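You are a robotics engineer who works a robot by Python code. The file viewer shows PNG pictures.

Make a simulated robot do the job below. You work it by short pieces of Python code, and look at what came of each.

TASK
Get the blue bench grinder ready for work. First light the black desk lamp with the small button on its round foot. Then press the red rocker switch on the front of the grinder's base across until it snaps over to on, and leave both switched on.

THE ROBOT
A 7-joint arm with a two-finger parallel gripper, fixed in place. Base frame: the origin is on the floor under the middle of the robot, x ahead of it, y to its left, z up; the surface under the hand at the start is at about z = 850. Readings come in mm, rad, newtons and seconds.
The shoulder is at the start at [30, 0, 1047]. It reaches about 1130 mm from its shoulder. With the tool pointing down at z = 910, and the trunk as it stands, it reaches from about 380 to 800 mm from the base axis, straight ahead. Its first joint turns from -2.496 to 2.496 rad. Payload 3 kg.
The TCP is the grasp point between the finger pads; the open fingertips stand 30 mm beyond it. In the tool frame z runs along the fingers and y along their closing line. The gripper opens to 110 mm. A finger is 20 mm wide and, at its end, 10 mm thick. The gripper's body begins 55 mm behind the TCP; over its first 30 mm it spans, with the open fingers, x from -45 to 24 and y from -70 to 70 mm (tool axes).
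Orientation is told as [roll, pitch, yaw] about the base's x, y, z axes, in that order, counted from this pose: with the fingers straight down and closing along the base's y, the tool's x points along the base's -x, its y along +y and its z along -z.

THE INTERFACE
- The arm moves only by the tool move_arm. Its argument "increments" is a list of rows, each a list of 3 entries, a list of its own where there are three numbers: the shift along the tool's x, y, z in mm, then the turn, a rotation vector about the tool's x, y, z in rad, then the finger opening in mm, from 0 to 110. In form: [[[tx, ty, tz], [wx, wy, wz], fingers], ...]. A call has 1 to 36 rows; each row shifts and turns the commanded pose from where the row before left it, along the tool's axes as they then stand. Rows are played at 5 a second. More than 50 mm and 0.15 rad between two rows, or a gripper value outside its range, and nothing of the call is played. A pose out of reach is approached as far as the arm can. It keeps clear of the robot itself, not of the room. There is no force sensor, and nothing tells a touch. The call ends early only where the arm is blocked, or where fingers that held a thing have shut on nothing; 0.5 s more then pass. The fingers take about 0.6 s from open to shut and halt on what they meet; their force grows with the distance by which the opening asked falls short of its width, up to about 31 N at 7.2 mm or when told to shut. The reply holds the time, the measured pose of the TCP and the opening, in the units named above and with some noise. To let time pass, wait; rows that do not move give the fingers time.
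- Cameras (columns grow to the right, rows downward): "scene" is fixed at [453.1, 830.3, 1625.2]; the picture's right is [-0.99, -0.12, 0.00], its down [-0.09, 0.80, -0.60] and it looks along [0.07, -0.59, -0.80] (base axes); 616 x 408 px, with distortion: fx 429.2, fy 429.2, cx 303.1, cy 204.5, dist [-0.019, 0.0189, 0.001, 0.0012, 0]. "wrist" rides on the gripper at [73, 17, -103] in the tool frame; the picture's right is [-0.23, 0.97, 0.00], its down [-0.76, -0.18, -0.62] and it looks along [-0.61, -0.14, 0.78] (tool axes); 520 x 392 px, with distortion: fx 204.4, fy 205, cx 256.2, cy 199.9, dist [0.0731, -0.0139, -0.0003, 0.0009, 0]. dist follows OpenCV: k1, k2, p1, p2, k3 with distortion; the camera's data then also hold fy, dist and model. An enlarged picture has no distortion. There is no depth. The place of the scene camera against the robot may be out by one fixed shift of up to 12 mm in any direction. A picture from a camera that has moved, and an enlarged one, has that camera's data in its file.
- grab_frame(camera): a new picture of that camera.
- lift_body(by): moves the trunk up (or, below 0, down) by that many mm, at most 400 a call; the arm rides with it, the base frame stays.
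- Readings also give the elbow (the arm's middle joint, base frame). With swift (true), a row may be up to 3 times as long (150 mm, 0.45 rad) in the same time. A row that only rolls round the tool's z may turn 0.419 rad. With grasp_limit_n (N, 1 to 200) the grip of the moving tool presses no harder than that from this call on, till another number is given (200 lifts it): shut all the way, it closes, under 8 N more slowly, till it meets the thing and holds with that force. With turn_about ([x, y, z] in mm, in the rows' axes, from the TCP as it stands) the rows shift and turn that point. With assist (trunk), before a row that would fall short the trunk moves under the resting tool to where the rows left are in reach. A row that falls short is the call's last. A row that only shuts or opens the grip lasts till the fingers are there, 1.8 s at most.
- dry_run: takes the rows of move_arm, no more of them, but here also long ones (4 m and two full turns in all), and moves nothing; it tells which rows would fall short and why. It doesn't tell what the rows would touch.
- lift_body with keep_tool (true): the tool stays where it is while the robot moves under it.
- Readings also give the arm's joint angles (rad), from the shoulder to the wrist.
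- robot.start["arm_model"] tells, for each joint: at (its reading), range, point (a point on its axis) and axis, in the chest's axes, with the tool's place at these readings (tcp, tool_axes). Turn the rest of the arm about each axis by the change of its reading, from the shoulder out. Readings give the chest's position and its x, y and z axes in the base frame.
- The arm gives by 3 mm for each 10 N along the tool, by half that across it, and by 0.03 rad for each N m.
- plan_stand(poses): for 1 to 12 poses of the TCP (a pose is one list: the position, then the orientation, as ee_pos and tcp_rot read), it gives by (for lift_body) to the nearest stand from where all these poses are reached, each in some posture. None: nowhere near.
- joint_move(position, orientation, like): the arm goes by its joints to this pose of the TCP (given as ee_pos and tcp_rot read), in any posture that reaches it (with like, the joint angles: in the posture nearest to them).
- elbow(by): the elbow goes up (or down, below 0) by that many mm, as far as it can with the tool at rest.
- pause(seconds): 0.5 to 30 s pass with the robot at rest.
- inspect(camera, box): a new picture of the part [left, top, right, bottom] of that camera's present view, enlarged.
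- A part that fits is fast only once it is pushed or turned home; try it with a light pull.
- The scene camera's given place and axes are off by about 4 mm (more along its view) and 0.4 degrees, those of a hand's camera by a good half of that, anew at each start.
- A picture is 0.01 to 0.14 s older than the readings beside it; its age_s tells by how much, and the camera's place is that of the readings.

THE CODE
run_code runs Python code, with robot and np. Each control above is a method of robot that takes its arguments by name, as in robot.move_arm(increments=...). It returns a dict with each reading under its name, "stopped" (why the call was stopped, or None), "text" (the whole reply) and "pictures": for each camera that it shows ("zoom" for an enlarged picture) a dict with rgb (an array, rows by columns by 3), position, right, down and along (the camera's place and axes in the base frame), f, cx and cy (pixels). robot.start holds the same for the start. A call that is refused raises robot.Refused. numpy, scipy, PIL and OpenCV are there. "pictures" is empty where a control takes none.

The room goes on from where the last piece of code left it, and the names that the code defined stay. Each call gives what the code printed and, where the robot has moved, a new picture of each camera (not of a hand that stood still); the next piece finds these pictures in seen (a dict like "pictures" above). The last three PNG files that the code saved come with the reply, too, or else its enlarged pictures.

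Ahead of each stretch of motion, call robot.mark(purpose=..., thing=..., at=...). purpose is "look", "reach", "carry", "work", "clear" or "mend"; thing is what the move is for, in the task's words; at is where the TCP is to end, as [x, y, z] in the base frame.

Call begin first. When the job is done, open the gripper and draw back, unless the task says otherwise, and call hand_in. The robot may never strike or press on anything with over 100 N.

Request:
begin()

```text
The code runs in /workdir/runs/start0.
clock: 0.0
ee_pos: [426.8, 240.4, 1076.5]
tcp_rot: [0.002, 0.001, 0.001]
width: 109.9
joint angles: [-0.513, 0.141, -0.054, 0.487, 0.141, 0.258, 0.457]
elbow: [291.6, 175.8, 1500.3]
trunk travel left (down, up): [-425.0, 65.0]
chest position: [0.3, 0.8, 1129.8]
chest axes: [[1.0, 0.0, -0.0004], [0.0, 1.0, 0.0], [0.0004, 0.0, 1.0]]
at 0 s; pictures: scene, wrist
```

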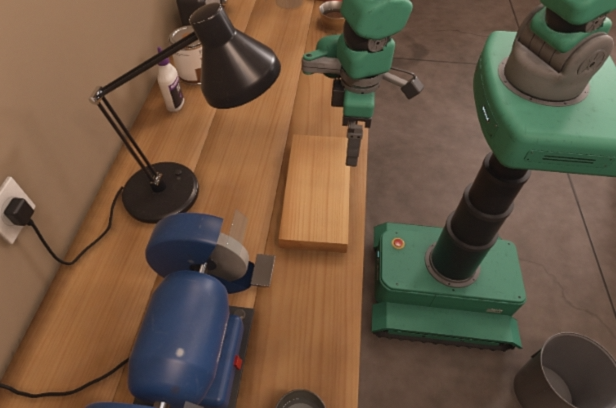

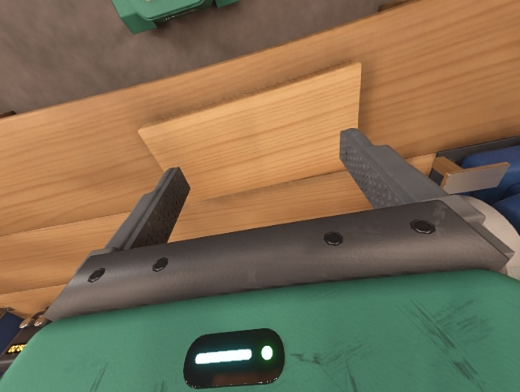

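```python
from PIL import Image
import cv2
print(robot.start.keys())
print(robot.start['text'])
print(robot.start['arm_model'])
for k,p in robot.start['pictures'].items():
    print(k,{a:b for a,b in p.items() if a!='rgb'})
z1=robot.inspect(camera='scene',box=[110,145,215,235])['pictures']['zoom']
z2=robot.inspect(camera='scene',box=[190,300,300,400])['pictures']['zoom']
z3=robot.inspect(camera='scene',box=[80,180,380,408])['pictures']['zoom']
for z in (z1,z2,z3):
    print(z['rgb'].shape,{a:b for a,b in z.items() if a!='rgb'})
```

```text
dict_keys(['stopped', 'text', 'clock', 'ee_pos', 'tcp_rot', 'width', 'joint angles', 'elbow', 'trunk travel left (down, up)', 'chest position', 'chest axes', 'pictures', 'arm_model'])
clock: 0.0
ee_pos: [426.8, 240.4, 1076.5]
tcp_rot: [0.002, 0.001, 0.001]
width: 109.9
joint angles: [-0.513, 0.141, -0.054, 0.487, 0.141, 0.258, 0.457]
elbow: [291.6, 175.8, 1500.3]
trunk travel left (down, up): [-425.0, 65.0]
chest position: [0.3, 0.8, 1129.8]
chest axes: [[1.0, 0.0, -0.0004], [0.0, 1.0, 0.0], [0.0004, 0.0, 1.0]]
{'at': [-0.51278, 0.14207, -0.05463, 0.48607, 0.14172, 0.25796, 0.45658], 'range': [[-2.46091, 2.46091], [-0.41888, 0.64577], [-0.62832, 0.62832], [-0.29671, 0.64577], [-2.86234, 2.86234], [-0.68068, 0.68068], [-3.00197, 3.00197]], 'point': [[29.5, 0.0, -83.5], [55.9, 14.9, 141.8], [105.8, 47.5, 272.8], [292.4, 175.6, 371.6], [337.6, 197.8, 320.1], [425.7, 240.9, 142.8], [425.7, 240.9, 82.8]], 'axis': [[0.0004, 0.0, -1.0], [-1.4719, 2.6141, -0.0006], [1.5871, 0.8934, -0.8265], [-2.1077, 3.3763, -0.3977], [0.6278, 0.3077, -0.715], [-1.3222, 2.6929, -0.0021], [0.0006, -0.0005, -1.0]], 'slides': [False, False, False, False, False, False, False], 'tcp': [425.8, 240.8, -52.2], 'tool_axes': [[-1.0, 0.0002, -0.0006], [0.0002, 1.0, -0.0005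], [0.0006, -0.0005, -1.0]]}
scene {'position': array([ 453.1,  830.3, 1625.2]), 'right': array([-0.9933, -0.1155,  0.    ]), 'down': array([-0.0925,  0.7955, -0.5989]), 'along': array([ 0.0692, -0.5949, -0.8008]), 'f': 429.2, 'cx': 303.1, 'cy': 204.5, 'fy': 429.2, 'dist': array([-0.019 ,  0.0189,  0.001 ,  0.0012,  0.    ]), 'model': 'radial', 'age_s': 0.027}
wrist {'position': array([ 356. ,  258.3, 1179. ]), 'right': array([ 0.2278,  0.9737, -0.0014]), 'down': array([ 0.7627, -0.1775,  0.6219]), 'along': array([ 0.6053, -0.1427, -0.7831]), 'f': 204.4, 'cx': 256.2, 'cy': 199.9, 'fy': 205.0, 'dist': array([ 0.0731, -0.0139, -0.0003,  0.0009,  0.    ]), 'model': 'radial', 'age_s': 0.022}
(411, 616, 3) {'position': array([ 453.1,  830.3, 1625.2]), 'right': array([-0.9933, -0.1155,  0.    ]), 'down': array([-0.0925,  0.7955, -0.5989]), 'along': array([ 0.0692, -0.5949, -0.8008]), 'f': 1948.0, 'cx': 948.8, 'cy': 271.8, 'age_s': 0.027}
(411, 616, 3) {'position': array([ 453.1,  830.3, 1625.2]), 'right': array([-0.9933, -0.1155,  0.    ]), 'down': array([-0.0925,  0.7955, -0.5989]), 'along': array([ 0.0692, -0.5949, -0.8008]), 'f': 1754.2, 'cx': 546.6, 'cy': -390.6, 'age_s': 0.027}
(411, 616, 3) {'position': array([ 453.1,  830.3, 1625.2]), 'right': array([-0.9933, -0.1155,  0.    ]), 'down': array([-0.0925,  0.7955, -0.5989]), 'along': array([ 0.0692, -0.5949, -0.8008]), 'f': 769.4, 'cx': 440.2, 'cy': 44.3, 'age_s': 0.027}
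at 0 s; pictures: 002_zoom.png, 003_zoom.png, 004_zoom.png
```

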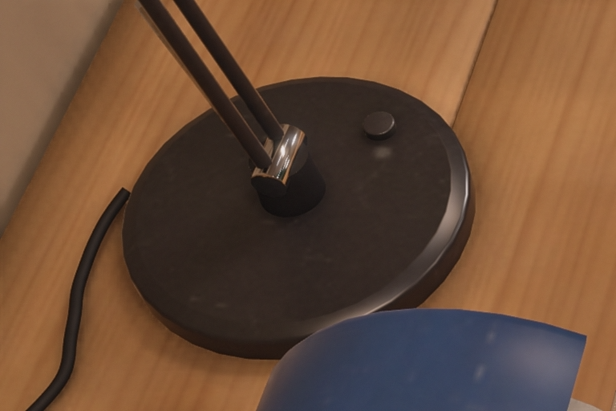

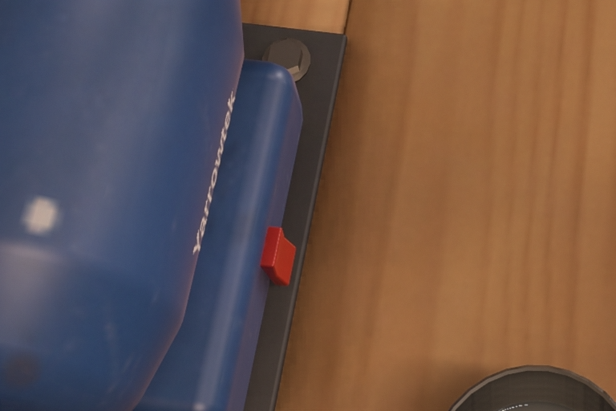

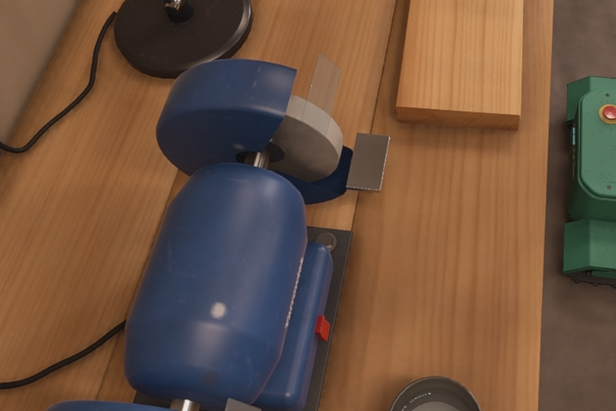

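```python
def ray(p,u,v):
    if 'dist' in p:
        K=np.array([[p['f'],0,p['cx']],[0,p['fy'],p['cy']],[0,0,1]])
        x,y=cv2.undistortPoints(np.array([[[u,v]]],float),K,np.array(p['dist'],float))[0,0]
    else:
        x,y=(u-p['cx'])/p['f'],(v-p['cy'])/p['f']
    d=np.array(p['right'])*x+np.array(p['down'])*y+np.array(p['along'])
    return np.array(p['position'],float),d/np.linalg.norm(d)
def onz(p,u,v,z):
    o,d=ray(p,u,v); return o+d*(z-o[2])/d[2]
def proj(p,P):
    d=np.array(P,float)-p['position']
    c=np.array([d@p['right'],d@p['down'],d@p['along']])
    if 'dist' in p:
        K=np.array([[p['f'],0,p['cx']],[0,p['fy'],p['cy']],[0,0,1]])
        return cv2.projectPoints(c.reshape(1,3),np.zeros(3),np.zeros(3),K,np.array(p['dist'],float))[0][0,0]
    return np.array([p['cx']+p['f']*c[0]/c[2],p['cy']+p['f']*c[1]/c[2]])
def tri(rays):
    A=np.zeros((3,3));b=np.zeros(3)
    for o,d in rays:
        M=np.eye(3)-np.outer(d,d);A+=M;b+=M@o
    P=np.linalg.solve(A,b)
    return P,[float(np.linalg.norm(np.cross(P-o,d))) for o,d in rays]
np.set_printoptions(precision=2,suppress=True)
S0=robot.start['pictures']['scene'];W0=robot.start['pictures']['wrist']
# board corners
print('board corner near robot +y',tri([ray(S0,347.5,244),ray(W0,361,62)]))
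print('board corner near robot -y',tri([ray(S0,351,137),ray(W0,138,130)]))
print('board bottom', onz(S0,346,250,850),onz(S0,346,250,820))
zs=robot.inspect(camera='scene',box=[213,342,268,382])['pictures']['zoom']
zw=robot.inspect(camera='wrist',box=[400,120,520,240])['pictures']['zoom']
zl=robot.inspect(camera='scene',box=[70,0,430,230])['pictures']['zoom']
```

```text
board corner near robot +y (array([414.39, 369.45, 884.93]), [2.44587406377082, 2.4458740637707583])
board corner near robot -y (array([423.07,  73.4 , 893.12]), [2.6859509158582187, 2.6859509158582924])
board bottom [417.35 361.98 850.  ] [415.97 343.86 820.  ]
at 0 s; pictures: 005_zoom.png, 006_zoom.png, 007_zoom.png
```

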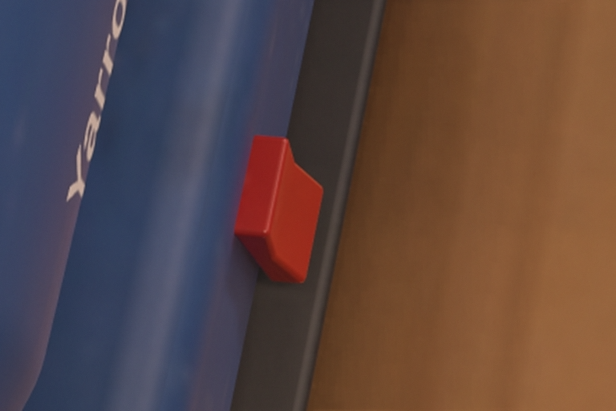

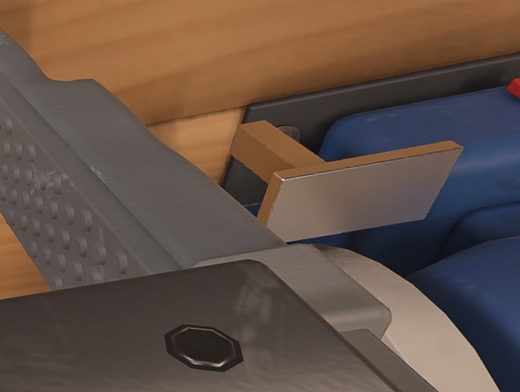

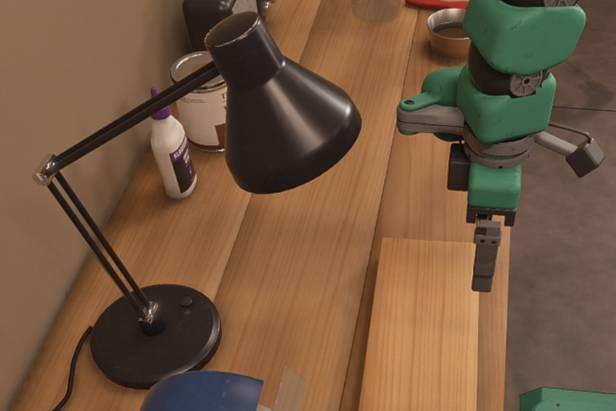

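```python
zh=robot.inspect(camera='scene',box=[280,0,440,175])['pictures']['zoom']
zj=robot.inspect(camera='scene',box=[75,75,135,120])['pictures']['zoom']
zb=robot.inspect(camera='scene',box=[135,155,200,200])['pictures']['zoom']
for z in (865,872,880):
    print(z,'button',onz(z1,378,123,z),'post',onz(z1,292,192,z), 'foot L',onz(z1,122,232,z),'foot R',onz(z1,468,190,z),'far',onz(z1,320,77,z))
print('foot bottom', onz(z1,250,358,850))
for z in (890,900,910,920):
    print(z,'sw',onz(zs,267,233,z),onz(zs,288,138,z),onz(zs,304,282,z),onz(zs,323,188,z))
print('plate corner',tri([ray(z2,346,35),ray(zw,247,104)]))
print('rest',tri([ray(z3,389,136),ray(zw,274,174)]),tri([ray(z3,381,190),ray(zw,460,145)]))
print('bolt',tri([ray(z2,287,57),ray(zw,285,135)]))
print('switch',tri([ray(zs,254,137),ray(zw,518,97)]))
```

```text
865 button [822.93 204.24 865.  ] post [852.55 253.94 865.  ] foot L [928.06 288.39 865.  ] foot R [765.01 242.45 865.  ] far [862.57 176.54 865.  ]
872 button [819.52 210.   872.  ] post [848.88 259.24 872.  ] foot L [923.69 293.38 872.  ] foot R [762.14 247.86 872.  ] far [858.8  182.56 872.  ]
880 button [815.63 216.59 880.  ] post [844.67 265.31 880.  ] foot L [918.69 299.08 880.  ] foot R [758.85 254.05 880.  ] far [854.49 189.44 880.  ]
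foot bottom [847.99 344.67 850.  ]
890 sw [588.94 629.89 890.  ] [588.69 614.38 890.  ] [581.34 636.84 890.  ] [581.28 621.72 890.  ]
900 sw [587.1  632.62 900.  ] [586.84 617.32 900.  ] [579.6  639.47 900.  ] [579.54 624.55 900.  ]
910 sw [585.25 635.34 910.  ] [585.   620.25 910.  ] [577.86 642.1  910.  ] [577.8  627.39 910.  ]
920 sw [583.4  638.07 920.  ] [583.15 623.19 920.  ] [576.11 644.73 920.  ] [576.05 630.23 920.  ]
plate corner (array([581.76, 513.44, 850.47]), [2.8522629325965396, 2.8522629325965623])
rest (array([546.42, 452.23, 952.5 ]), [2.8312158951178845, 2.831215895117831]) (array([545.19, 512.2 , 955.07]), [1.981439541826776, 1.9814395418266582])
bolt (array([603.03, 531.46, 857.89]), [5.4143092929371255, 5.414309292937058])
switch (array([591.09, 613.86, 878.12]), [5.800375260979938, 5.8003752609800285])
at 0 s; pictures: 008_zoom.png, 009_zoom.png, 010_zoom.png
```

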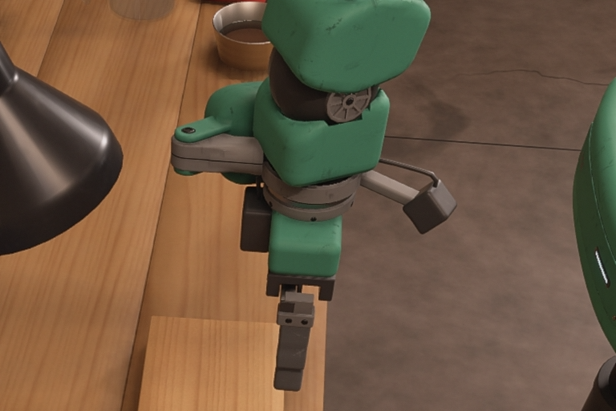

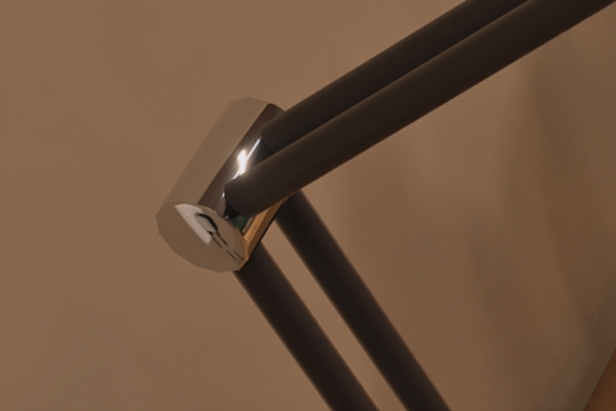

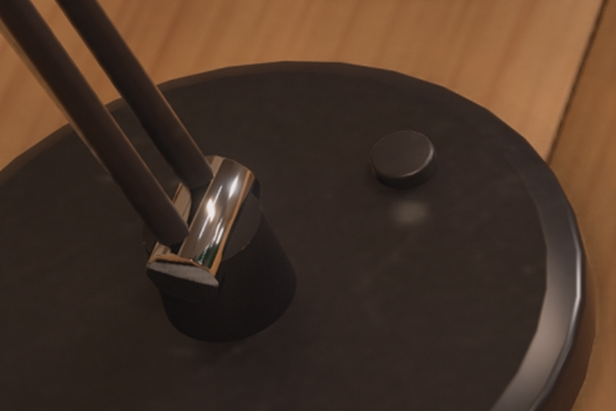

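```python
a=onz(zb,213,272,915);b=onz(zb,255,178,915);print(a,b,np.degrees(np.arctan2(*(a-b)[[1,0]])))
a=onz(zj,158,210,1150);b=onz(zj,226,104,1150);print(a,b,np.degrees(np.arctan2(*(a-b)[[1,0]])))
# foot circle, top
pts=[(320,77),(280,82),(220,103),(170,138),(135,180),(400,91),(370,81),(440,118)]
from scipy.optimize import least_squares
def circ(P):
    P=np.array(P)[:,:2]
    r=least_squares(lambda x:np.linalg.norm(P-x[:2],axis=1)-x[2],[*P.mean(0),50]);return r.x,np.abs(r.fun).max()
for z in (868,872,876):
    print(z,circ([onz(z1,*p,z) for p in pts+[(450,180),(430,243),(380,293),(250,333),(170,308),(132,260)]]))
print(circ([onz(z1,*p,850) for p in [(475,205),(465,250),(425,303),(260,358),(215,352),(170,331),(140,298)]]))
c=np.array([848,260,0.])
for ang in (80,85,90,95):
    n=np.array([np.cos(np.radians(ang)),np.sin(np.radians(ang)),0])
    def onp(p,u,v):
        o,d=ray(p,u,v);return o+d*((c-o)@n)/(d@n)
    print(ang,'hinge',onp(zb,205,225),'elbow',onp(zj,235,180),'headjoint',onp(zl,220,66),'top',onp(zl,232,28),'rim1',onp(zl,238,184),'rim2',onp(zl,360,115),'rimc',onp(zl,295,133))
n=np.array([0,1.,0]);c=np.array([0,240,0.])
print('bracket',onp(zh,172,150),onp(zh,180,128),'box',onp(zh,241,245),onp(zh,245,190),'cam',onp(zh,456,205),onp(zh,422,232))
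```

```text
[832.01 286.43 915.  ] [831.29 256.94 915.  ] 88.60546628861957
[ 885.13  293.59 1150.  ] [ 885.13  261.93 1150.  ] 89.99191350509751
868 (array([850.13, 259.2 ,  81.06]), np.float64(3.0512904412068167))
872 (array([848.04, 262.22,  80.63]), np.float64(3.0351716343539437))
876 (array([845.94, 265.23,  80.21]), np.float64(3.0190528242544303))
(array([848.57, 258.84,  86.35]), np.float64(0.9254766257608367))
80 hinge [847.12 260.15 899.13] elbow [ 899.34  250.95 1121.69] headjoint [ 666.64  291.98 1282.51] top [ 648.81  295.12 1318.46] rim1 [ 674.64  290.57 1155.55] rim2 [ 546.32  313.19 1259.53] rimc [ 607.05  302.49 1228.9 ]
85 hinge [847.18 260.07 899.02] elbow [ 895.58  255.84 1125.94] headjoint [ 673.26  275.29 1271.89] top [ 655.5   276.84 1307.98] rim1 [ 681.19  274.59 1141.65] rim2 [ 551.23  285.96 1240.28] rimc [ 613.46  280.52 1212.4 ]
90 hinge [847.23 260.   898.93] elbow [ 892.37  260.   1129.55] headjoint [ 679.32  260.   1262.16] top [ 661.66  260.   1298.33] rim1 [ 687.18  260.   1128.95] rim2 [ 555.91  260.   1221.92] rimc [ 619.44  260.   1197.  ]
95 hinge [847.27 259.94 898.85] elbow [ 889.57  263.64 1132.71] headjoint [ 684.98  245.74 1253.08] top [ 667.44  244.2  1289.27] rim1 [ 692.76  246.42 1117.14] rim2 [ 560.44  234.84 1204.13] rimc [ 625.13  240.5  1182.36]
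bracket [ 523.77  240.   1208.99] [ 518.3   240.   1226.62] box [ 472.02  240.   1130.83] [ 471.8   240.   1180.36] cam [ 324.38  240.   1180.63] [ 342.89  240.   1155.24]
at 0 s; pictures: none, as the robot has not moved
```

```python
from scipy.spatial.transform import Rotation as Rot, Slerp
R0=np.diag([-1.,1,-1])
def RM(rpy): return Rot.from_euler('xyz',rpy).as_matrix()@R0
def RPY(R): return Rot.from_matrix(R@R0.T).as_euler('xyz')
def rows_from(p,R,poses):
    rows=[];p=np.array(p,float)
    for q,Q,w in poses:
        rows.append([[float(x) for x in R.T@(np.array(q)-p)],[float(x) for x in Rot.from_matrix(R.T@Q).as_rotvec()],float(w)])
        p,R=np.array(q,float),Q
    return rows
cur=robot.start
B=np.array([818,212,874.])
for tilt in (25,35,45):
  for yaw in (15,35,55):
    rpy=[0,-np.radians(tilt),np.radians(yaw)];R=RM(rpy)
    p=B-R@np.array([10,0,30.])
    r=robot.dry_run(increments=rows_from(cur['ee_pos'],RM(cur['tcp_rot']),[(p,R,0)]))
    s=robot.plan_stand(poses=[[*map(float,p),*map(float,rpy)]])
    print(tilt,yaw,p,r['text'],'|',s['text'])
print(r.keys(),s.keys())
print('chest',[onz(S0,*u,1130) for u in [(475,75),(492,32),(495,140)]])
zc=robot.inspect(camera='scene',box=[255,365,345,408])['pictures']['zoom']
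for z in (880,910,940,970): print(z,circ([onz(z2,*u,z) for u in [(450,410),(470,388),(500,371),(535,365),(570,370),(600,386),(615,404)]]))
```

```text
25 15 [814.51 211.06 905.42] every row is in reach | by: 0.0
25 35 [815.04 209.93 905.42] every row is in reach | by: 0.0
25 55 [815.93 209.04 905.42] every row is in reach | by: 0.0
35 15 [809.29 209.67 904.31] every row is in reach | by: 0.0
35 35 [810.61 206.83 904.31] every row is in reach | by: 0.0
35 55 [812.83 204.61 904.31] every row is in reach | by: 0.0
45 15 [804.34 208.34 902.28] every row is in reach | by: 0.0
45 35 [806.42 203.89 902.28] every row is in reach | by: 0.0
45 55 [809.89 200.42 902.28] every row is in reach | by: 0.0
dict_keys(['stopped', 'text', 'every row is in reach', 'pictures']) dict_keys(['stopped', 'text', 'by', 'pictures'])
chest [array([ 211.96,  124.89, 1130.  ]), array([ 158.94,  -26.71, 1130.  ]), array([ 200.9,  295.9, 1130. ])]
880 (array([473.36, 694.56,  41.87]), np.float64(0.4872641882293891))
910 (array([472.54, 700.03,  40.19]), np.float64(0.4676480776199412))
940 (array([471.73, 705.49,  38.5 ]), np.float64(0.4480319670408903))
970 (array([470.91, 710.96,  36.82]), np.float64(0.42841585615195754))
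at 0 s; pictures: scene, wrist, 029_zoom.png
```

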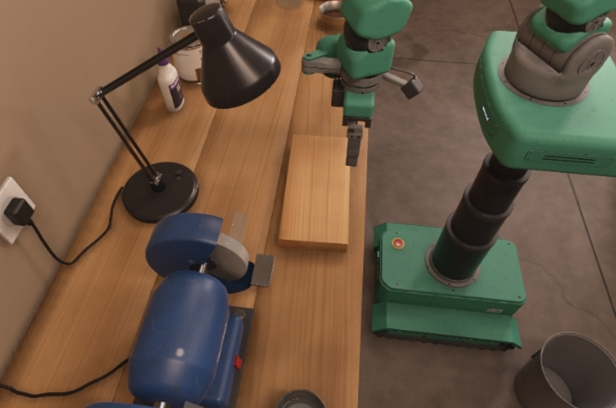

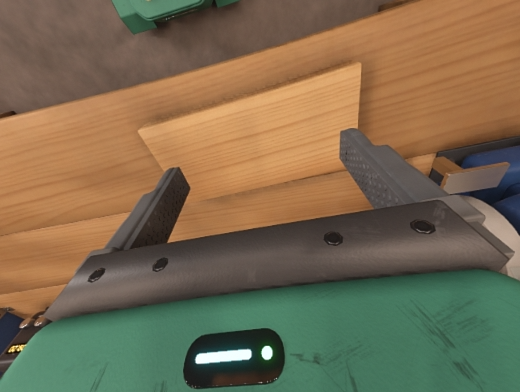

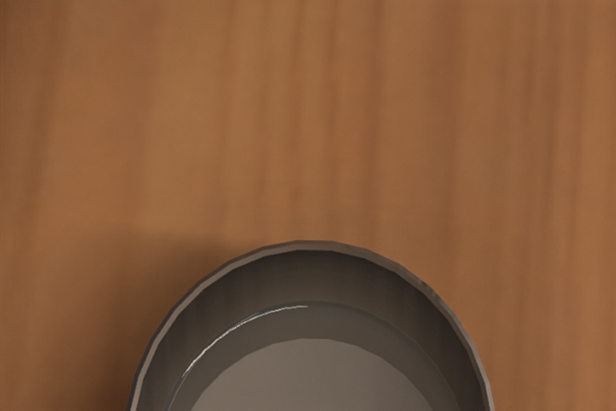

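```python
print('bottle',onz(zl,180,190,850),'can',onz(zl,212,135,850))
def bez(P,t):
    P=[np.array(p,float) for p in P]
    while len(P)>1: P=[a*(1-t)+b*t for a,b in zip(P[:-1],P[1:])]
    return P[0]
def ease(n):
    t=np.arange(1,n+1)/n
    return 0.35*t+0.65*(3*t**2-2*t**3)
def path(P,A,n,w):
    out=[]
    for i,t in enumerate(ease(n)):
        out.append((bez(P,t),RM(bez(A,t)),w(t) if callable(w) else w))
    return out
def steps(rows): return max(np.linalg.norm(r[0]) for r in rows),max(np.linalg.norm(r[1]) for r in rows)
d=np.radians
AL=np.array([0,-d(45),d(55)]);RL=RM(AL)
p0=np.array(cur['ee_pos']);a0=np.array(cur['tcp_rot'])
P1=np.array([765,138,945.])
poses=path([p0,[480,110,1020],[660,60,965],P1],[a0,[0,-d(25),d(5)],[0,-d(42),d(40)],AL],18,lambda t:max(0,110*(1-t/0.7)))
rows=rows_from(p0,RM(a0),poses);print(steps(rows))
# shade points
ax=np.array([-0.5,0,-0.866]);e1=np.array([0,1.,0]);e2=np.cross(ax,e1)
sh=[np.array([617,260,1180])-ax*h+r*(np.cos(t)*e1+np.sin(t)*e2) for h,r in((0,80),(50,60),(100,35),(150,30)) for t in np.linspace(0,6.28,36)]
sh=np.array(sh)
hand=[([-75,0,-145],35),([0,0,-150],60),([0,0,-195],60),([0,50,-70],35),([0,-50,-70],35),([82,17,-103],28)]
for p,R,w in poses:
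    W=p-R[:,2]*195
    print(p,round(w),'wrist',W,[int(np.linalg.norm(sh-(p+R@np.array(c)),axis=1).min()-r) for c,r in hand],'cam',p+R@np.array([84,17,-79.]))
print(robot.dry_run(increments=rows)['text'])
```

```text
bottle [907.33 -35.62 850.  ] can [ 894.64 -180.22  850.  ]
(np.float64(31.5855754698023), np.float64(0.10526405959553382))
[ 431.07  230.68 1072.23] 106 wrist [ 424.86  230.27 1267.13] [14, 63, 74, 108, 117, 179] cam [ 344.45  246.8  1148.54]
[ 437.94  217.38 1066.15] 100 wrist [ 422.82  216.72 1260.57] [17, 65, 75, 108, 120, 181] cam [ 347.71  232.22 1138.43]
[ 447.86  201.54 1058.54] 93 wrist [ 421.89  200.08 1251.8 ] [21, 68, 78, 109, 124, 182] cam [ 353.4   214.15 1125.66]
[ 461.2   184.24 1049.66] 85 wrist [ 423.08  180.99 1240.87] [25, 71, 80, 111, 128, 185] cam [ 362.3   193.37 1110.67]
[ 478.12  166.57 1039.81] 75 wrist [ 427.3   160.01 1227.96] [30, 75, 83, 113, 132, 187] cam [ 374.99  170.7  1093.98]
[ 498.57  149.56 1029.3 ] 65 wrist [ 435.29  137.73 1213.37] [35, 78, 86, 116, 135, 190] cam [ 391.87  147.09 1076.16]
[ 522.21  134.14 1018.46] 54 wrist [ 447.56  114.84 1197.57] [40, 82, 89, 118, 140, 194] cam [ 413.01  123.57 1057.82]
[ 548.45  121.1  1007.61] 43 wrist [ 464.29   92.2  1181.12] [46, 87, 93, 121, 145, 197] cam [ 438.13  101.25 1039.58]
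[576.48 111.05 997.06] 31 wrist [ 485.26   70.85 1164.66] [52, 92, 98, 123, 150, 201] cam [ 466.59   81.24 1022.02]
[605.34 104.36 987.11] 20 wrist [ 509.82   51.89 1148.81] [59, 97, 103, 125, 157, 205] cam [ 497.4    64.48 1005.67]
[634.02 101.19 977.98] 9 wrist [ 536.9    36.31 1134.14] [66, 103, 108, 127, 164, 209] cam [529.29  51.69 990.93]
[661.55 101.39 969.87] 0 wrist [ 565.12   24.83 1121.08] [74, 108, 113, 130, 171, 213] cam [560.9   43.19 978.09]
[687.03 104.61 962.91] 0 wrist [ 592.97   17.69 1109.95] [82, 113, 118, 133, 179, 216] cam [590.86  38.89 967.31]
[709.74 110.22 957.13] 0 wrist [ 619.     14.66 1100.87] [88, 118, 122, 136, 185, 219] cam [618.01  38.31 958.6 ]
[729.15 117.38 952.54] 0 wrist [ 642.02   15.04 1093.82] [94, 121, 124, 138, 191, 221] cam [641.45  40.6  951.88]
[744.93 125.11 949.06] 0 wrist [ 661.16   17.75 1088.63] [97, 123, 125, 140, 194, 222] cam [660.6   44.67 946.94]
[756.91 132.34 946.58] 0 wrist [ 675.89   21.53 1085.08] [100, 124, 125, 141, 197, 222] cam [675.15  49.32 943.56]
[765. 138. 945.] 0 wrist [ 685.91   25.05 1082.89] [102, 124, 125, 142, 199, 222] cam [684.96  53.34 941.46]
every row is in reach
at 0 s; pictures: scene, wrist
```

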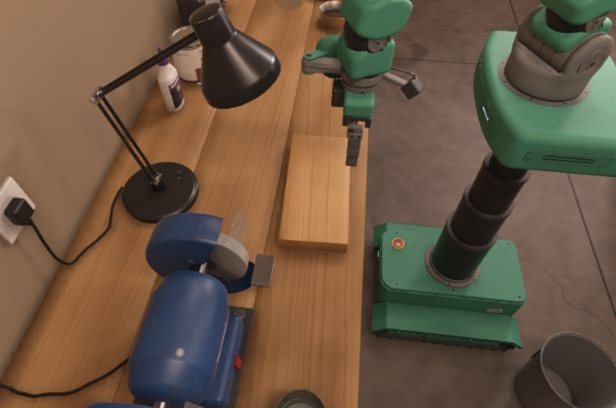

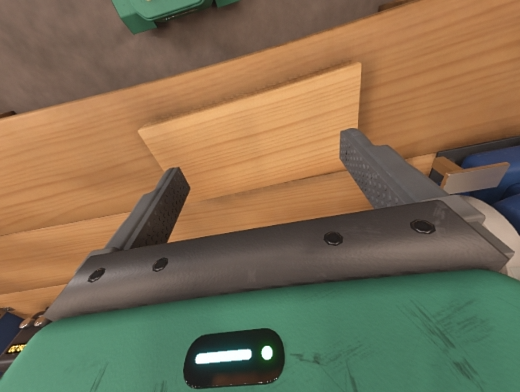

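```python
P1=np.array([776,153,938.])
poses=path([p0,[470,115,1020],[670,70,965],P1],[a0,[0,-d(25),d(3)],[0,-d(42),d(40)],AL],18,lambda t:max(0,110*(1-t/0.7)))
for i,(p,R,w) in enumerate(poses):
    if w<13: poses[i]=(p,R,0)
rows=rows_from(p0,RM(a0),poses);print(steps(rows))
robot.mark(purpose='reach',thing='small button on the foot of the black desk lamp',at=[float(x) for x in P1])
cur=robot.move_arm(increments=rows);print(cur['text'],cur['stopped'])
```

```text
(np.float64(32.832934951625916), np.float64(0.10655178613700003))
clock: 5.0
ee_pos: [776.7, 152.4, 938.4]
tcp_rot: [-0.005, -0.782, 0.961]
width: 0.0
joint angles: [-0.649, 0.424, 0.494, 0.192, 0.688, 0.286, -1.737]
elbow: [486.3, 22.6, 1252.1]
joints allow a turn about the tool's z of: [4.887, -1.222]
trunk travel left (down, up): [-425.0, 65.0]
chest position: [0.5, 0.7, 1129.9]
chest axes: [[1.0, 0.0, -0.0006], [0.0, 1.0, 0.0001], [0.0006, -0.0001, 1.0]] None
at 5 s; pictures: scene, wrist
```

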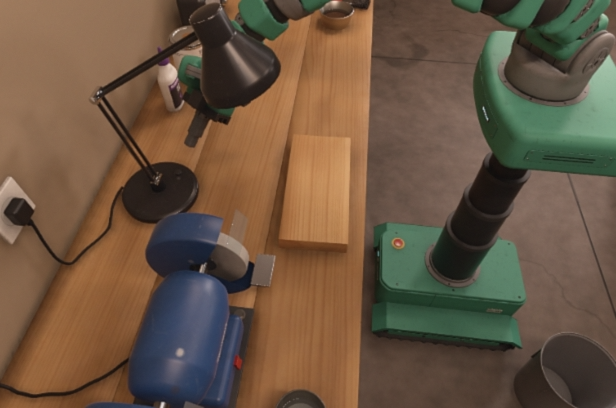

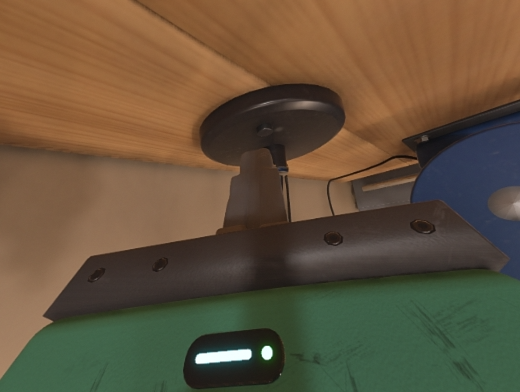

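```python
S1=seen['scene'];W1=seen['wrist']
za=robot.inspect(camera='wrist',box=[220,110,307,175])['pictures']['zoom']
zf=robot.inspect(camera='scene',box=[140,115,245,185])['pictures']['zoom']
p=np.array(cur['ee_pos']);R=RM(cur['tcp_rot'])
for c in ([10,10,30],[10,-10,30],[-10,10,30],[-10,-10,30]):
    print(c,proj(za,p+R@np.array(c)),proj(zf,p+R@np.array(c)))
print(proj(za,B),proj(zf,B))
```

```text
[10, 10, 30] [302.53 240.34] [334.61 202.25]
[10, -10, 30] [135.36 275.95] [302.1  177.92]
[-10, 10, 30] [331.91 385.19] [299.07 196.56]
[-10, -10, 30] [177.16 415.4 ] [266.26 171.83]
[245.09 164.73] [223.17 333.83]
at 5 s; pictures: 035_zoom.png, 036_zoom.png
```

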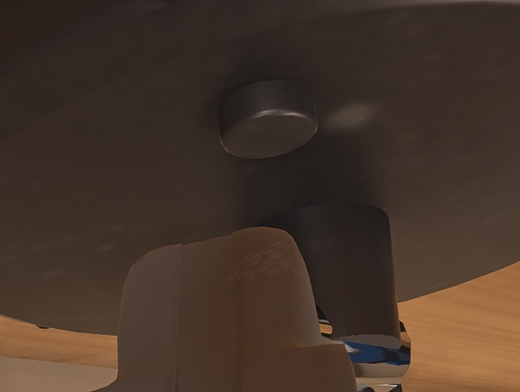

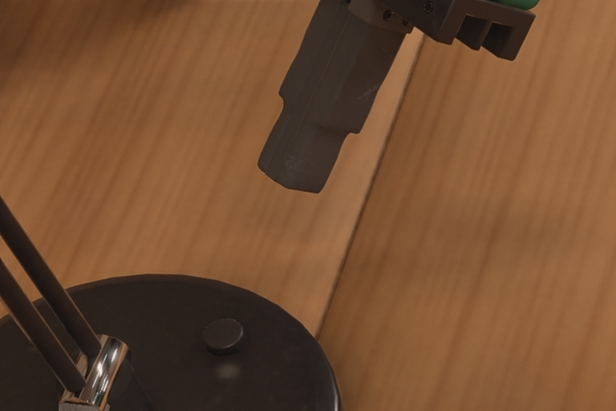

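```python
print(tri([ray(za,269,134),ray(zf,222.5,332.5)]))
print(tri([ray(za,269,134),ray(zf,222.5+10,332.5+8)]))
Bc,e=tri([ray(za,269+10,134+14),ray(zf,222.5+10,332.5+8)]);print(Bc,e)
print('dia wrist',97/za['f']*((Bc-za['position'])@za['along']),'dia scene',41/zf['f']*((Bc-zf['position'])@zf['along']))
print(za['position'],za['f'],zf['f'])
```

```text
(array([815.67, 212.53, 872.43]), [3.4236959839382726, 3.423695983938485])
(array([813.78, 213.16, 870.98]), [0.9648189585177525, 0.9648189585177813])
[813.09 214.69 873.13] [0.6443789438007865, 0.6443789438007214]
dia wrist 16.08993735794611 dia scene 16.287102079484807
[693.7  60.2 959.7] 1227.5 2500.7
at 5 s; pictures: none, as the robot has not moved
```

```python
B=np.array([813.5,214.2,872.8]);EDGE=np.array([9,0,29.5])
PH=B+[0,0,7]-RL@EDGE
cmd=(P1,RL)
poses=path([P1,PH+[-5,-7,14],PH],[AL,AL],5,0)
rows=rows_from(*cmd,poses);print(PH,steps(rows))
robot.mark(purpose='reach',thing='small button on the foot of the black desk lamp',at=[float(x) for x in PH])
cur=robot.move_arm(increments=rows);print(cur['text'],cur['stopped']);cmd=(PH,RL)
za2=robot.inspect(camera='wrist',box=[212,112,299,177])['pictures']['zoom']
zf2=robot.inspect(camera='scene',box=[145,145,215,192])['pictures']['zoom']
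```

```text
[805.19 202.33 907.02] (np.float64(19.34941349661626), np.float64(0.0))
clock: 7.0
ee_pos: [806.0, 203.5, 908.1]
tcp_rot: [-0.007, -0.783, 0.959]
width: 0.0
joint angles: [-0.661, 0.487, 0.422, 0.147, 0.845, 0.295, -1.649]
elbow: [506.5, 71.7, 1210.6]
joints allow a turn about the tool's z of: [4.712, -1.571]
trunk travel left (down, up): [-425.0, 65.0]
chest position: [0.6, 0.8, 1129.9]
chest axes: [[1.0, 0.0, -0.0007], [0.0, 1.0, 0.0], [0.0007, 0.0, 1.0]] None
at 7 s; pictures: scene, wrist, 038_zoom.png, 039_zoom.png
```

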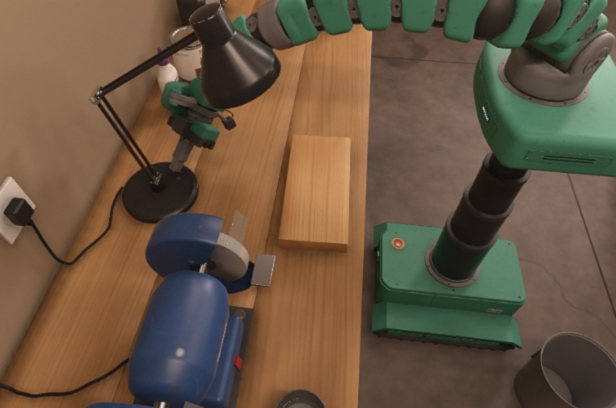

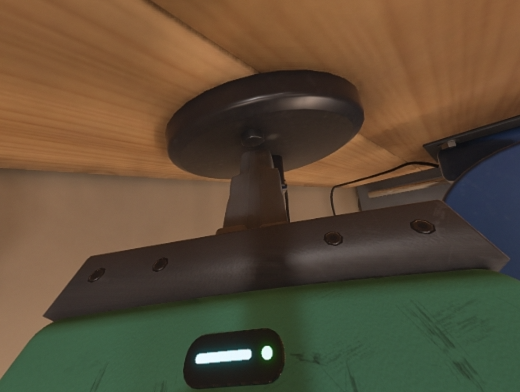

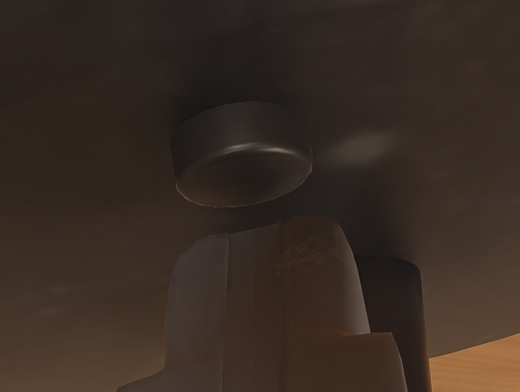

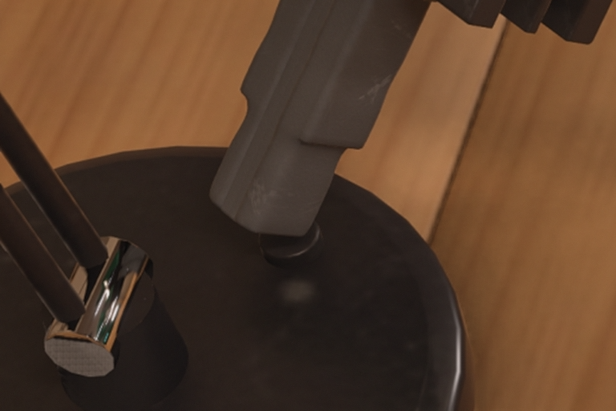

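```python
b,e=tri([ray(za2,244,178),ray(zf2,289,234)]);f,e2=tri([ray(za2,256,227),ray(zf2,283,219)])
print(b,e,f,e2,f-b)
print(tri([ray(za2,244,178),ray(za,269,134)]))
print('button height',(178-133)/za2['f']*((b-za2['position'])@za2['along'])/np.cos(d(23)))
Soff=seen['scene']
```

```text
[815.03 213.57 872.96] [3.8022501332900025, 3.802250133289769] [814.97 213.98 879.16] [3.993317134508973, 3.9933171345093106] [-0.07  0.41  6.2 ]
(array([822.47, 225.85, 863.74]), [0.49645887197111604, 0.4964588719713744])
button height 5.781509140183123
at 7 s; pictures: none, as the robot has not moved
```

```python
PP=PH+[0,0,-11]
poses=[(PH+[0,0,-z],RL,0) for z in (4,7,9.5,11)]
robot.mark(purpose='work',thing='small button on the foot of the black desk lamp',at=[float(x) for x in PP])
cur=robot.move_arm(increments=rows_from(*cmd,poses));print(cur['text'],cur['stopped']);cmd=(PP,RL)
za3=robot.inspect(camera='wrist',box=[212,112,299,177])['pictures']['zoom']
zf3=robot.inspect(camera='scene',box=[145,145,215,192])['pictures']['zoom']
```

```text
clock: 8.0
ee_pos: [805.1, 202.4, 900.3]
tcp_rot: [-0.009, -0.788, 0.963]
width: 0.0
joint angles: [-0.665, 0.496, 0.424, 0.143, 0.874, 0.297, -1.667]
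elbow: [504.0, 71.0, 1198.1]
joints allow a turn about the tool's z of: [4.712, -1.571]
trunk travel left (down, up): [-425.0, 65.0]
chest position: [0.1, 0.8, 1130.0]
chest axes: [[1.0, 0.0, -0.0002], [0.0, 1.0, 0.0], [0.0002, 0.0, 1.0]] None
at 8 s; pictures: scene, wrist, 042_zoom.png, 043_zoom.png
```

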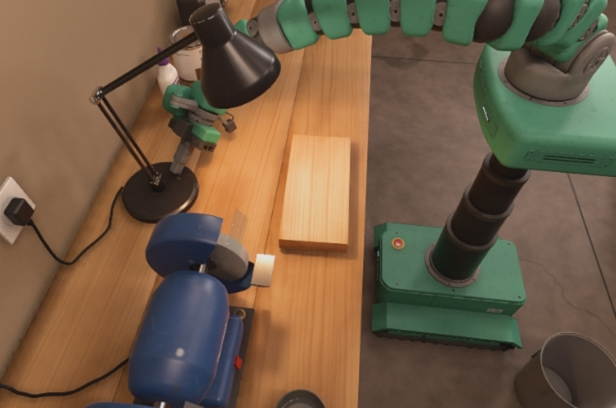

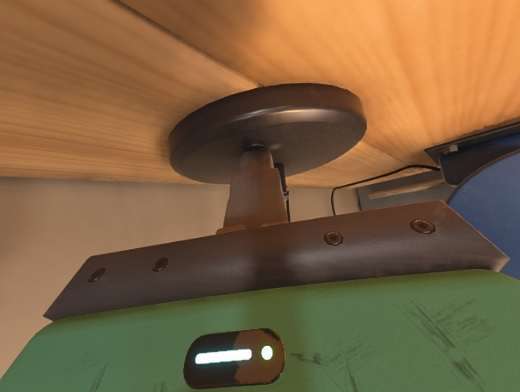

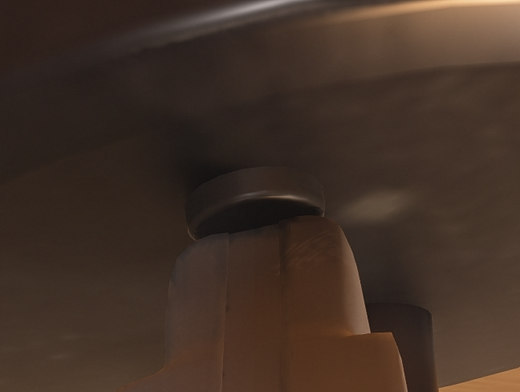

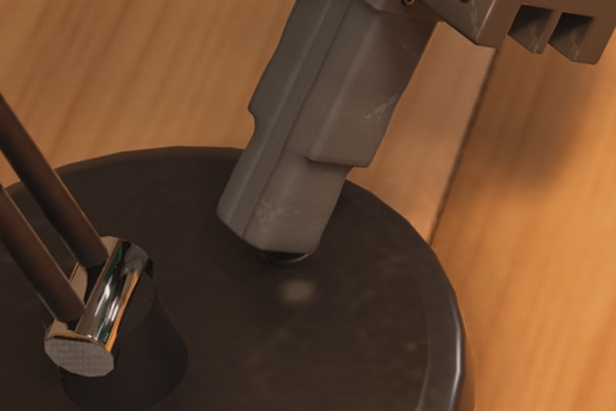

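```python
def ony(p,u,v,y):
    o,dd=ray(p,u,v); return o+dd*(y-o[1])/dd[1]
print('shield',ony(z3,320,55,455),ony(z3,340,68,455),ony(z3,330,112,510),ony(z3,308,100,510))
from scipy.interpolate import CubicSpline
def spline(P,A,step=32,n=None):
    P=np.array(P,float);A=np.array(A,float)
    s=np.r_[0,np.cumsum(np.linalg.norm(np.diff(P,axis=0),axis=1))]
    cp=CubicSpline(s,P,bc_type='natural');ca=CubicSpline(s,A,bc_type='natural')
    n=n or int(np.ceil(s[-1]*1.33/step))
    return [(cp(t*s[-1]),RM(ca(t*s[-1])),0) for t in ease(n)]
PU=PP+[-4,-5,24]
A2=np.array([0,-d(46),d(25)]);P2=np.array([508,575,940.])
wp=[PU,[765,160,945],[660,135,958],[545,195,962],[480,330,965],[475,470,960],P2]
wa=[AL,AL,[0,-d(45),d(52)],[0,-d(45),d(46)],[0,-d(45),d(39)],[0,-d(45),d(31)],A2]
poses=spline(wp,wa,38)
rest=np.array([[x,y,z] for x in (546,580) for y in np.linspace(452,512,5) for z in (920,953)]+[[560,y,z] for y in (455,480,510) for z in (1030,1060)])
hand2=hand+[([0,0,20],15),([0,0,-20],20)]
for p,R,w in poses:
    print(p,'wrist',p-R[:,2]*195,min(int(np.linalg.norm(sh-(p+R@np.array(c)),axis=1).min()-r) for c,r in hand2),min(int(np.linalg.norm(rest-(p+R@np.array(c)),axis=1).min()-r) for c,r in hand2))
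up=[(PP+[0,0,6],RL,0),(PP+[-1,-1,15],RL,0),(PU,RL,0)]
rows=rows_from(*cmd,up+poses);print(len(rows),steps(rows))
print(robot.dry_run(increments=rows)['text'])
```

```text
shield [ 601.08  455.   1088.49] [ 585.36  455.   1071.56] [ 581.21  510.   1087.44] [ 597.43  510.   1102.68]
[794.44 189.04 925.8 ] wrist [ 715.45   76.03 1063.69] 95 276
[785.1  178.24 933.23] wrist [ 706.19   65.17 1071.12] 92 282
[772.45 165.89 941.38] wrist [ 693.49   52.85 1079.27] 88 289
[755.05 153.59 948.62] wrist [ 675.68   40.84 1086.51] 83 295
[731.93 143.16 953.7 ] wrist [ 651.59   31.09 1091.58] 78 299
[703.62 136.16 956.52] wrist [ 621.72   25.23 1094.4 ] 73 299
[671.62 134.2  957.73] wrist [ 587.58   24.88 1095.62] 69 296
[638.21 138.81 958.56] wrist [ 551.6    31.53 1096.45] 67 289
[605.31 150.54 959.6 ] wrist [ 515.81   45.67 1097.5 ] 68 276
[574.31 168.98 960.77] wrist [ 481.77   66.78 1098.67] 71 257
[546.68 193.22 961.93] wrist [ 451.09   93.84 1099.81] 78 233
[523.64 222.06 962.95] wrist [ 425.15  125.51 1100.81] 86 205
[505.31 254.37 963.81] wrist [ 404.04  160.69 1101.62] 94 175
[491.34 288.97 964.47] wrist [ 387.33  198.33 1102.28] 102 144
[481.23 324.61 964.95] wrist [ 374.48  237.31 1102.82] 110 115
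[474.45 360.11 965.18] wrist [ 364.97  276.48 1103.18] 121 87
[470.91 394.58 964.86] wrist [ 358.73  314.8  1102.98] 134 65
[470.53 427.31 963.64] wrist [ 355.78  351.32 1101.79] 149 50
[473.08 457.68 961.35] wrist [ 355.9   385.25 1099.35] 165 46
[478.12 485.23 957.96] wrist [ 358.66  415.95 1095.63] 180 41
[484.67 509.75 953.88] wrist [ 363.14  443.2  1091.08] 194 35
[491.65 531.16 949.67] wrist [ 368.27  466.98 1086.37] 208 36
[498.2  549.32 945.78] wrist [ 373.26  487.16 1081.98] 220 42
[503.77 564.02 942.49] wrist [ 377.57  503.5  1078.27] 230 41
[508. 575. 940.] wrist [ 380.87  515.72 1075.46] 238 37
28 (np.float64(37.31967703810117), np.float64(0.03412333075714515))
every row is in reach
at 8 s; pictures: scene, wrist
```

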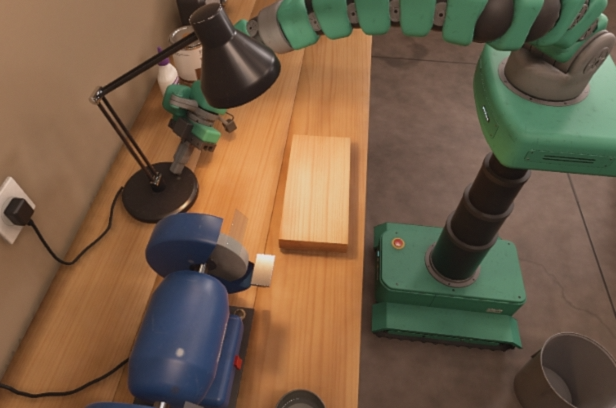

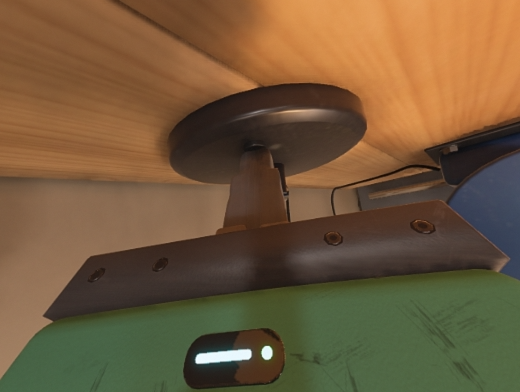

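```python
def bright(p): return float(p['rgb'][150:230,290:340].mean())
robot.mark(purpose='clear',thing='small button on the foot of the black desk lamp',at=[float(x) for x in PU])
cur=robot.move_arm(increments=rows_from(*cmd,up));cmd=(PU,RL);print(cur['ee_pos'],cur['stopped'])
g=robot.grab_frame(camera='scene')['pictures']['scene']
print(bright(Soff),bright(seen['scene']),bright(g))
if bright(g)>bright(Soff)+10 and cur['stopped'] is None:
    robot.mark(purpose='reach',thing='red rocker switch of the blue bench grinder',at=[float(x) for x in P2])
    cur=robot.move_arm(increments=rows_from(*cmd,poses));cmd=(P2,RM(A2));print(cur['text'],cur['stopped'])
```

```text
[801.7, 198.5, 920.9] None
135.37358333333333 184.6875 185.06025
clock: 14.6
ee_pos: [505.6, 575.1, 937.9]
tcp_rot: [-0.009, -0.799, 0.445]
width: 0.0
joint angles: [-1.368, 0.358, 0.337, 0.342, 1.1, -0.168, -1.054]
elbow: [278.3, 379.6, 1291.8]
joints allow a turn about the tool's z of: [4.538, -2.094]
trunk travel left (down, up): [-425.0, 65.0]
chest position: [0.3, 0.8, 1130.0]
chest axes: [[1.0, 0.0, -0.0005], [0.0, 1.0, 0.0], [0.0005, 0.0, 1.0]] None
at 15 s; pictures: scene, wrist
```

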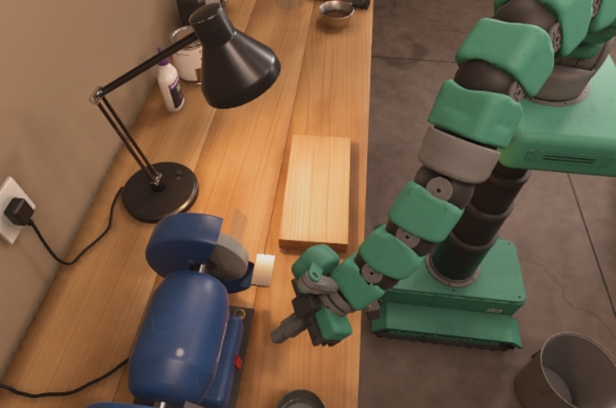

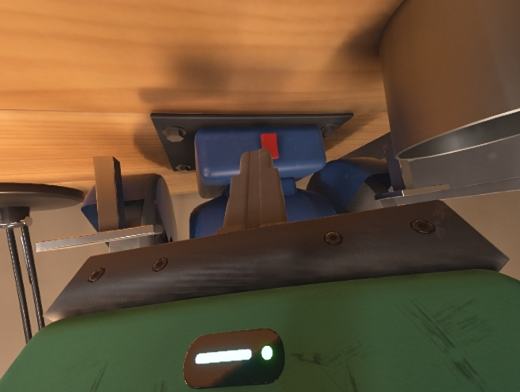

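```python
S2=seen['scene'];W2=seen['wrist']
ya=robot.inspect(camera='wrist',box=[240,122,300,167])['pictures']['zoom']
yf=robot.inspect(camera='scene',box=[215,315,305,375])['pictures']['zoom']
yp=robot.inspect(camera='wrist',box=[280,50,520,230])['pictures']['zoom']
p=np.array(cur['ee_pos']);R=RM(cur['tcp_rot'])
for c in ([10,10,30],[10,-10,30],[-10,10,30],[-10,-10,30]):
    print(c,proj(ya,p+R@np.array(c)),proj(yf,p+R@np.array(c)))
```

```text
[10, 10, 30] [251.03 219.58] [467.24 187.73]
[10, -10, 30] [  5.34 272.7 ] [443.97 112.26]
[-10, 10, 30] [295.38 434.43] [409.88 186.04]
[-10, -10, 30] [ 68.19 479.42] [387.05 109.1 ]
at 15 s; pictures: 051_zoom.png, 052_zoom.png, 053_zoom.png
```

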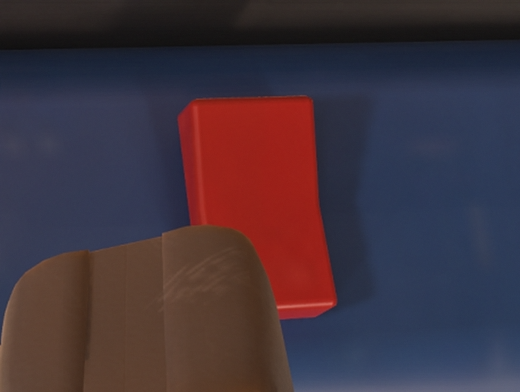

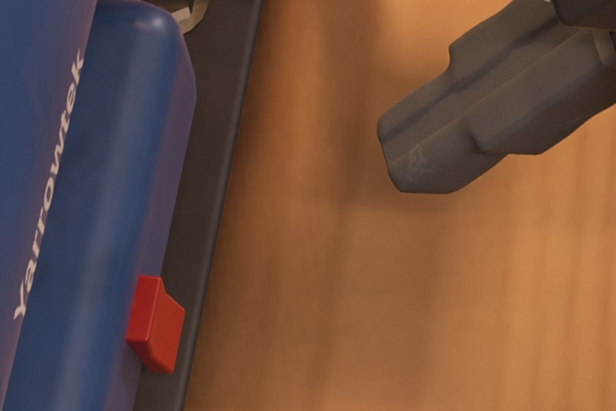

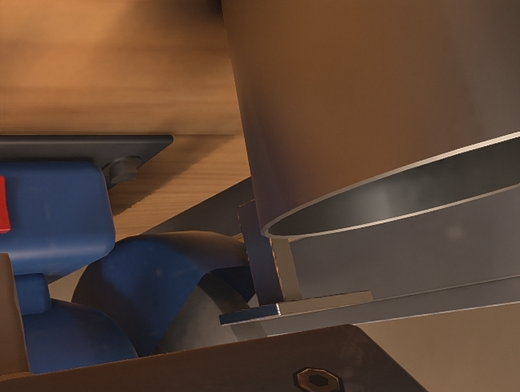

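```python
k=zs['f']/yf['f']
for corr in (0,1):
    cs=np.array([11,-6])*k*corr; cw=np.array([8,12])*corr
    for nm,a,b in [('bot+y',(312,99),(304,282)),('bot-y',(191,101),(323,188)),('mid+y',(320,208),(274,257)),('mid-y',(202,211),(296,163)),('top+y',(335,303),(267,233)),('topback+y',(318,317),(235,233))]:
        print(corr,nm,*tri([ray(ya,*(np.array(a)+cw)),ray(zs,*(np.array(b)+cs))]))
print('plate',tri([ray(W2,151,114),ray(z2,346,35)]),onz(yp,174,138,853))
# pot rim
for z in (905,910,915,920,925):
    print(z,circ([onz(yp,*u,z) for u in [(263,231),(275,220),(320,199),(400,170),(460,150),(518,133),(300,237),(400,219),(518,189)]]),circ([onz(z2,*u,z) for u in [(450,410),(470,388),(500,371),(535,365),(570,370),(600,386),(615,404)]]))
print(ya['position'])
```

```text
0 bot+y [585.36 630.78 866.95] [0.007225390102888561, 0.007225390102790737]
0 bot-y [585.45 614.93 866.63] [0.1749603168186679, 0.17496031681859575]
0 mid+y [588.82 630.86 879.88] [0.060811790949598654, 0.06081179094961482]
0 mid-y [588.49 615.11 879.58] [0.13280805556561392, 0.13280805556564815]
0 top+y [588.49 630.56 892.47] [0.0032210906893600233, 0.0032210906892390094]
0 topback+y [593.92 630.77 892.21] [0.35575538957927333, 0.35575538957914776]
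1 bot+y [582.3  629.96 870.04] [0.14644945736723847, 0.1464494573673858]
1 bot-y [582.31 614.23 869.77] [0.04949201062205756, 0.04949201062190981]
1 mid+y [585.8  630.05 882.76] [0.23492029054337007, 0.2349202905435446]
1 mid-y [585.39 614.42 882.5 ] [0.12484003556450925, 0.12484003556431252]
1 top+y [585.52 629.75 895.14] [0.19449991929379515, 0.1944999192938116]
1 topback+y [590.92 629.99 894.92] [0.13849651629313886, 0.13849651629327892]
plate (array([585.01, 510.66, 846.67]), [0.18720131521401306, 0.18720131521384722]) [575.04 726.59 853.  ]
905 (array([529.44, 837.64,  76.1 ]), np.float64(2.2494802715269913)) (array([472.68, 699.12,  40.47]), np.float64(0.4709174293376819))
910 (array([516.32, 809.54,  68.97]), np.float64(2.0388547715841128)) (array([472.54, 700.03,  40.19]), np.float64(0.4676480776199412))
915 (array([503.2 , 781.43,  61.85]), np.float64(1.828229273316623)) (array([472.41, 700.94,  39.91]), np.float64(0.46437872563137006))
920 (array([490.08, 753.33,  54.72]), np.float64(1.61760377438587)) (array([472.27, 701.85,  39.63]), np.float64(0.4611093739813299))
925 (array([476.96, 725.23,  47.6 ]), np.float64(1.4069782762057557)) (array([472.14, 702.76,  39.35]), np.float64(0.45784002240281296))
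[389.3 537.5 958.4]
at 15 s; pictures: none, as the robot has not moved
```

```python
p=np.array(cur['ee_pos']);R=RM(cur['tcp_rot'])
def toolpl(pic,u,v,axis,val):
    o,dd=ray(pic,u,v);o=R.T@(o-p);dd=R.T@dd;return o+dd*(val-o[axis])/dd[axis]
for u in [(93,251),(442,200),(44,318),(508,262)]: print(u,toolpl(W2,*u,0,24),toolpl(W2,*u,2,-55))
print('housing foot',[onz(yf,*u,z) for z in (852,858) for u in [(195,100),(135,400)]])
def onx(pic,u,v,x):
    o,dd=ray(pic,u,v); return o+dd*(x-o[0])/dd[0]
print('motor front silhouette',[onz(z2,215,180,z) for z in (930,950,970)],'rear',[onz(z3,135,290,z) for z in (970,990,1010)])
print('plate front edge',[onx(ya,u,v,580) for u,v in [(260,0),(260,45)]],[onx(W2,*u,580) for u in [(265,113),(265,117)]])
yh=robot.inspect(camera='scene',box=[215,235,425,375])['pictures']['zoom']
yg=robot.inspect(camera='wrist',box=[140,90,370,240])['pictures']['zoom']
im=yh['rgb'].copy()
for x in (-45,-24,24):
  for y in (-55,55):
    for z in (-55,-85):
        u=proj(yh,p+R@np.array([x,y,z])+[3,1,-3]);cv2.circle(im,(int(u[0]),int(u[1])),3,(255,0,0) if x==-45 else (255,255,0),-1)
Image.fromarray(im).save('hand.png');Image.fromarray(yg['rgb'][::-1,::-1]).save('front.png')
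```

```text
(93, 251) [ 24.   -54.15 -54.41] [ 24.58 -53.27 -55.  ]
(442, 200) [ 24.    55.12 -56.76] [ 22.19  56.7  -55.  ]
(44, 318) [ 24.   -52.87 -75.86] [ -13.62 -108.78  -55.  ]
(508, 262) [ 24.    54.24 -75.56] [-12.64  85.46 -55.  ]
housing foot [array([596.34, 555.59, 852.  ]), array([595.97, 634.53, 852.  ]), array([595.22, 557.72, 858.  ]), array([594.86, 636.05, 858.  ])]
motor front silhouette [array([611.52, 610.83, 930.  ]), array([606.96, 617.14, 950.  ]), array([602.41, 623.46, 970.  ])] rear [array([739.52, 635.43, 970.  ]), array([730.78, 641.38, 990.  ]), array([ 722.03,  647.33, 1010.  ])]
plate front edge [array([580.  , 623.68, 856.57]), array([580.  , 622.66, 862.37])] [array([580.  , 619.57, 847.09]), array([580.  , 618.84, 851.45])]
at 15 s; pictures: hand.png, front.png
```

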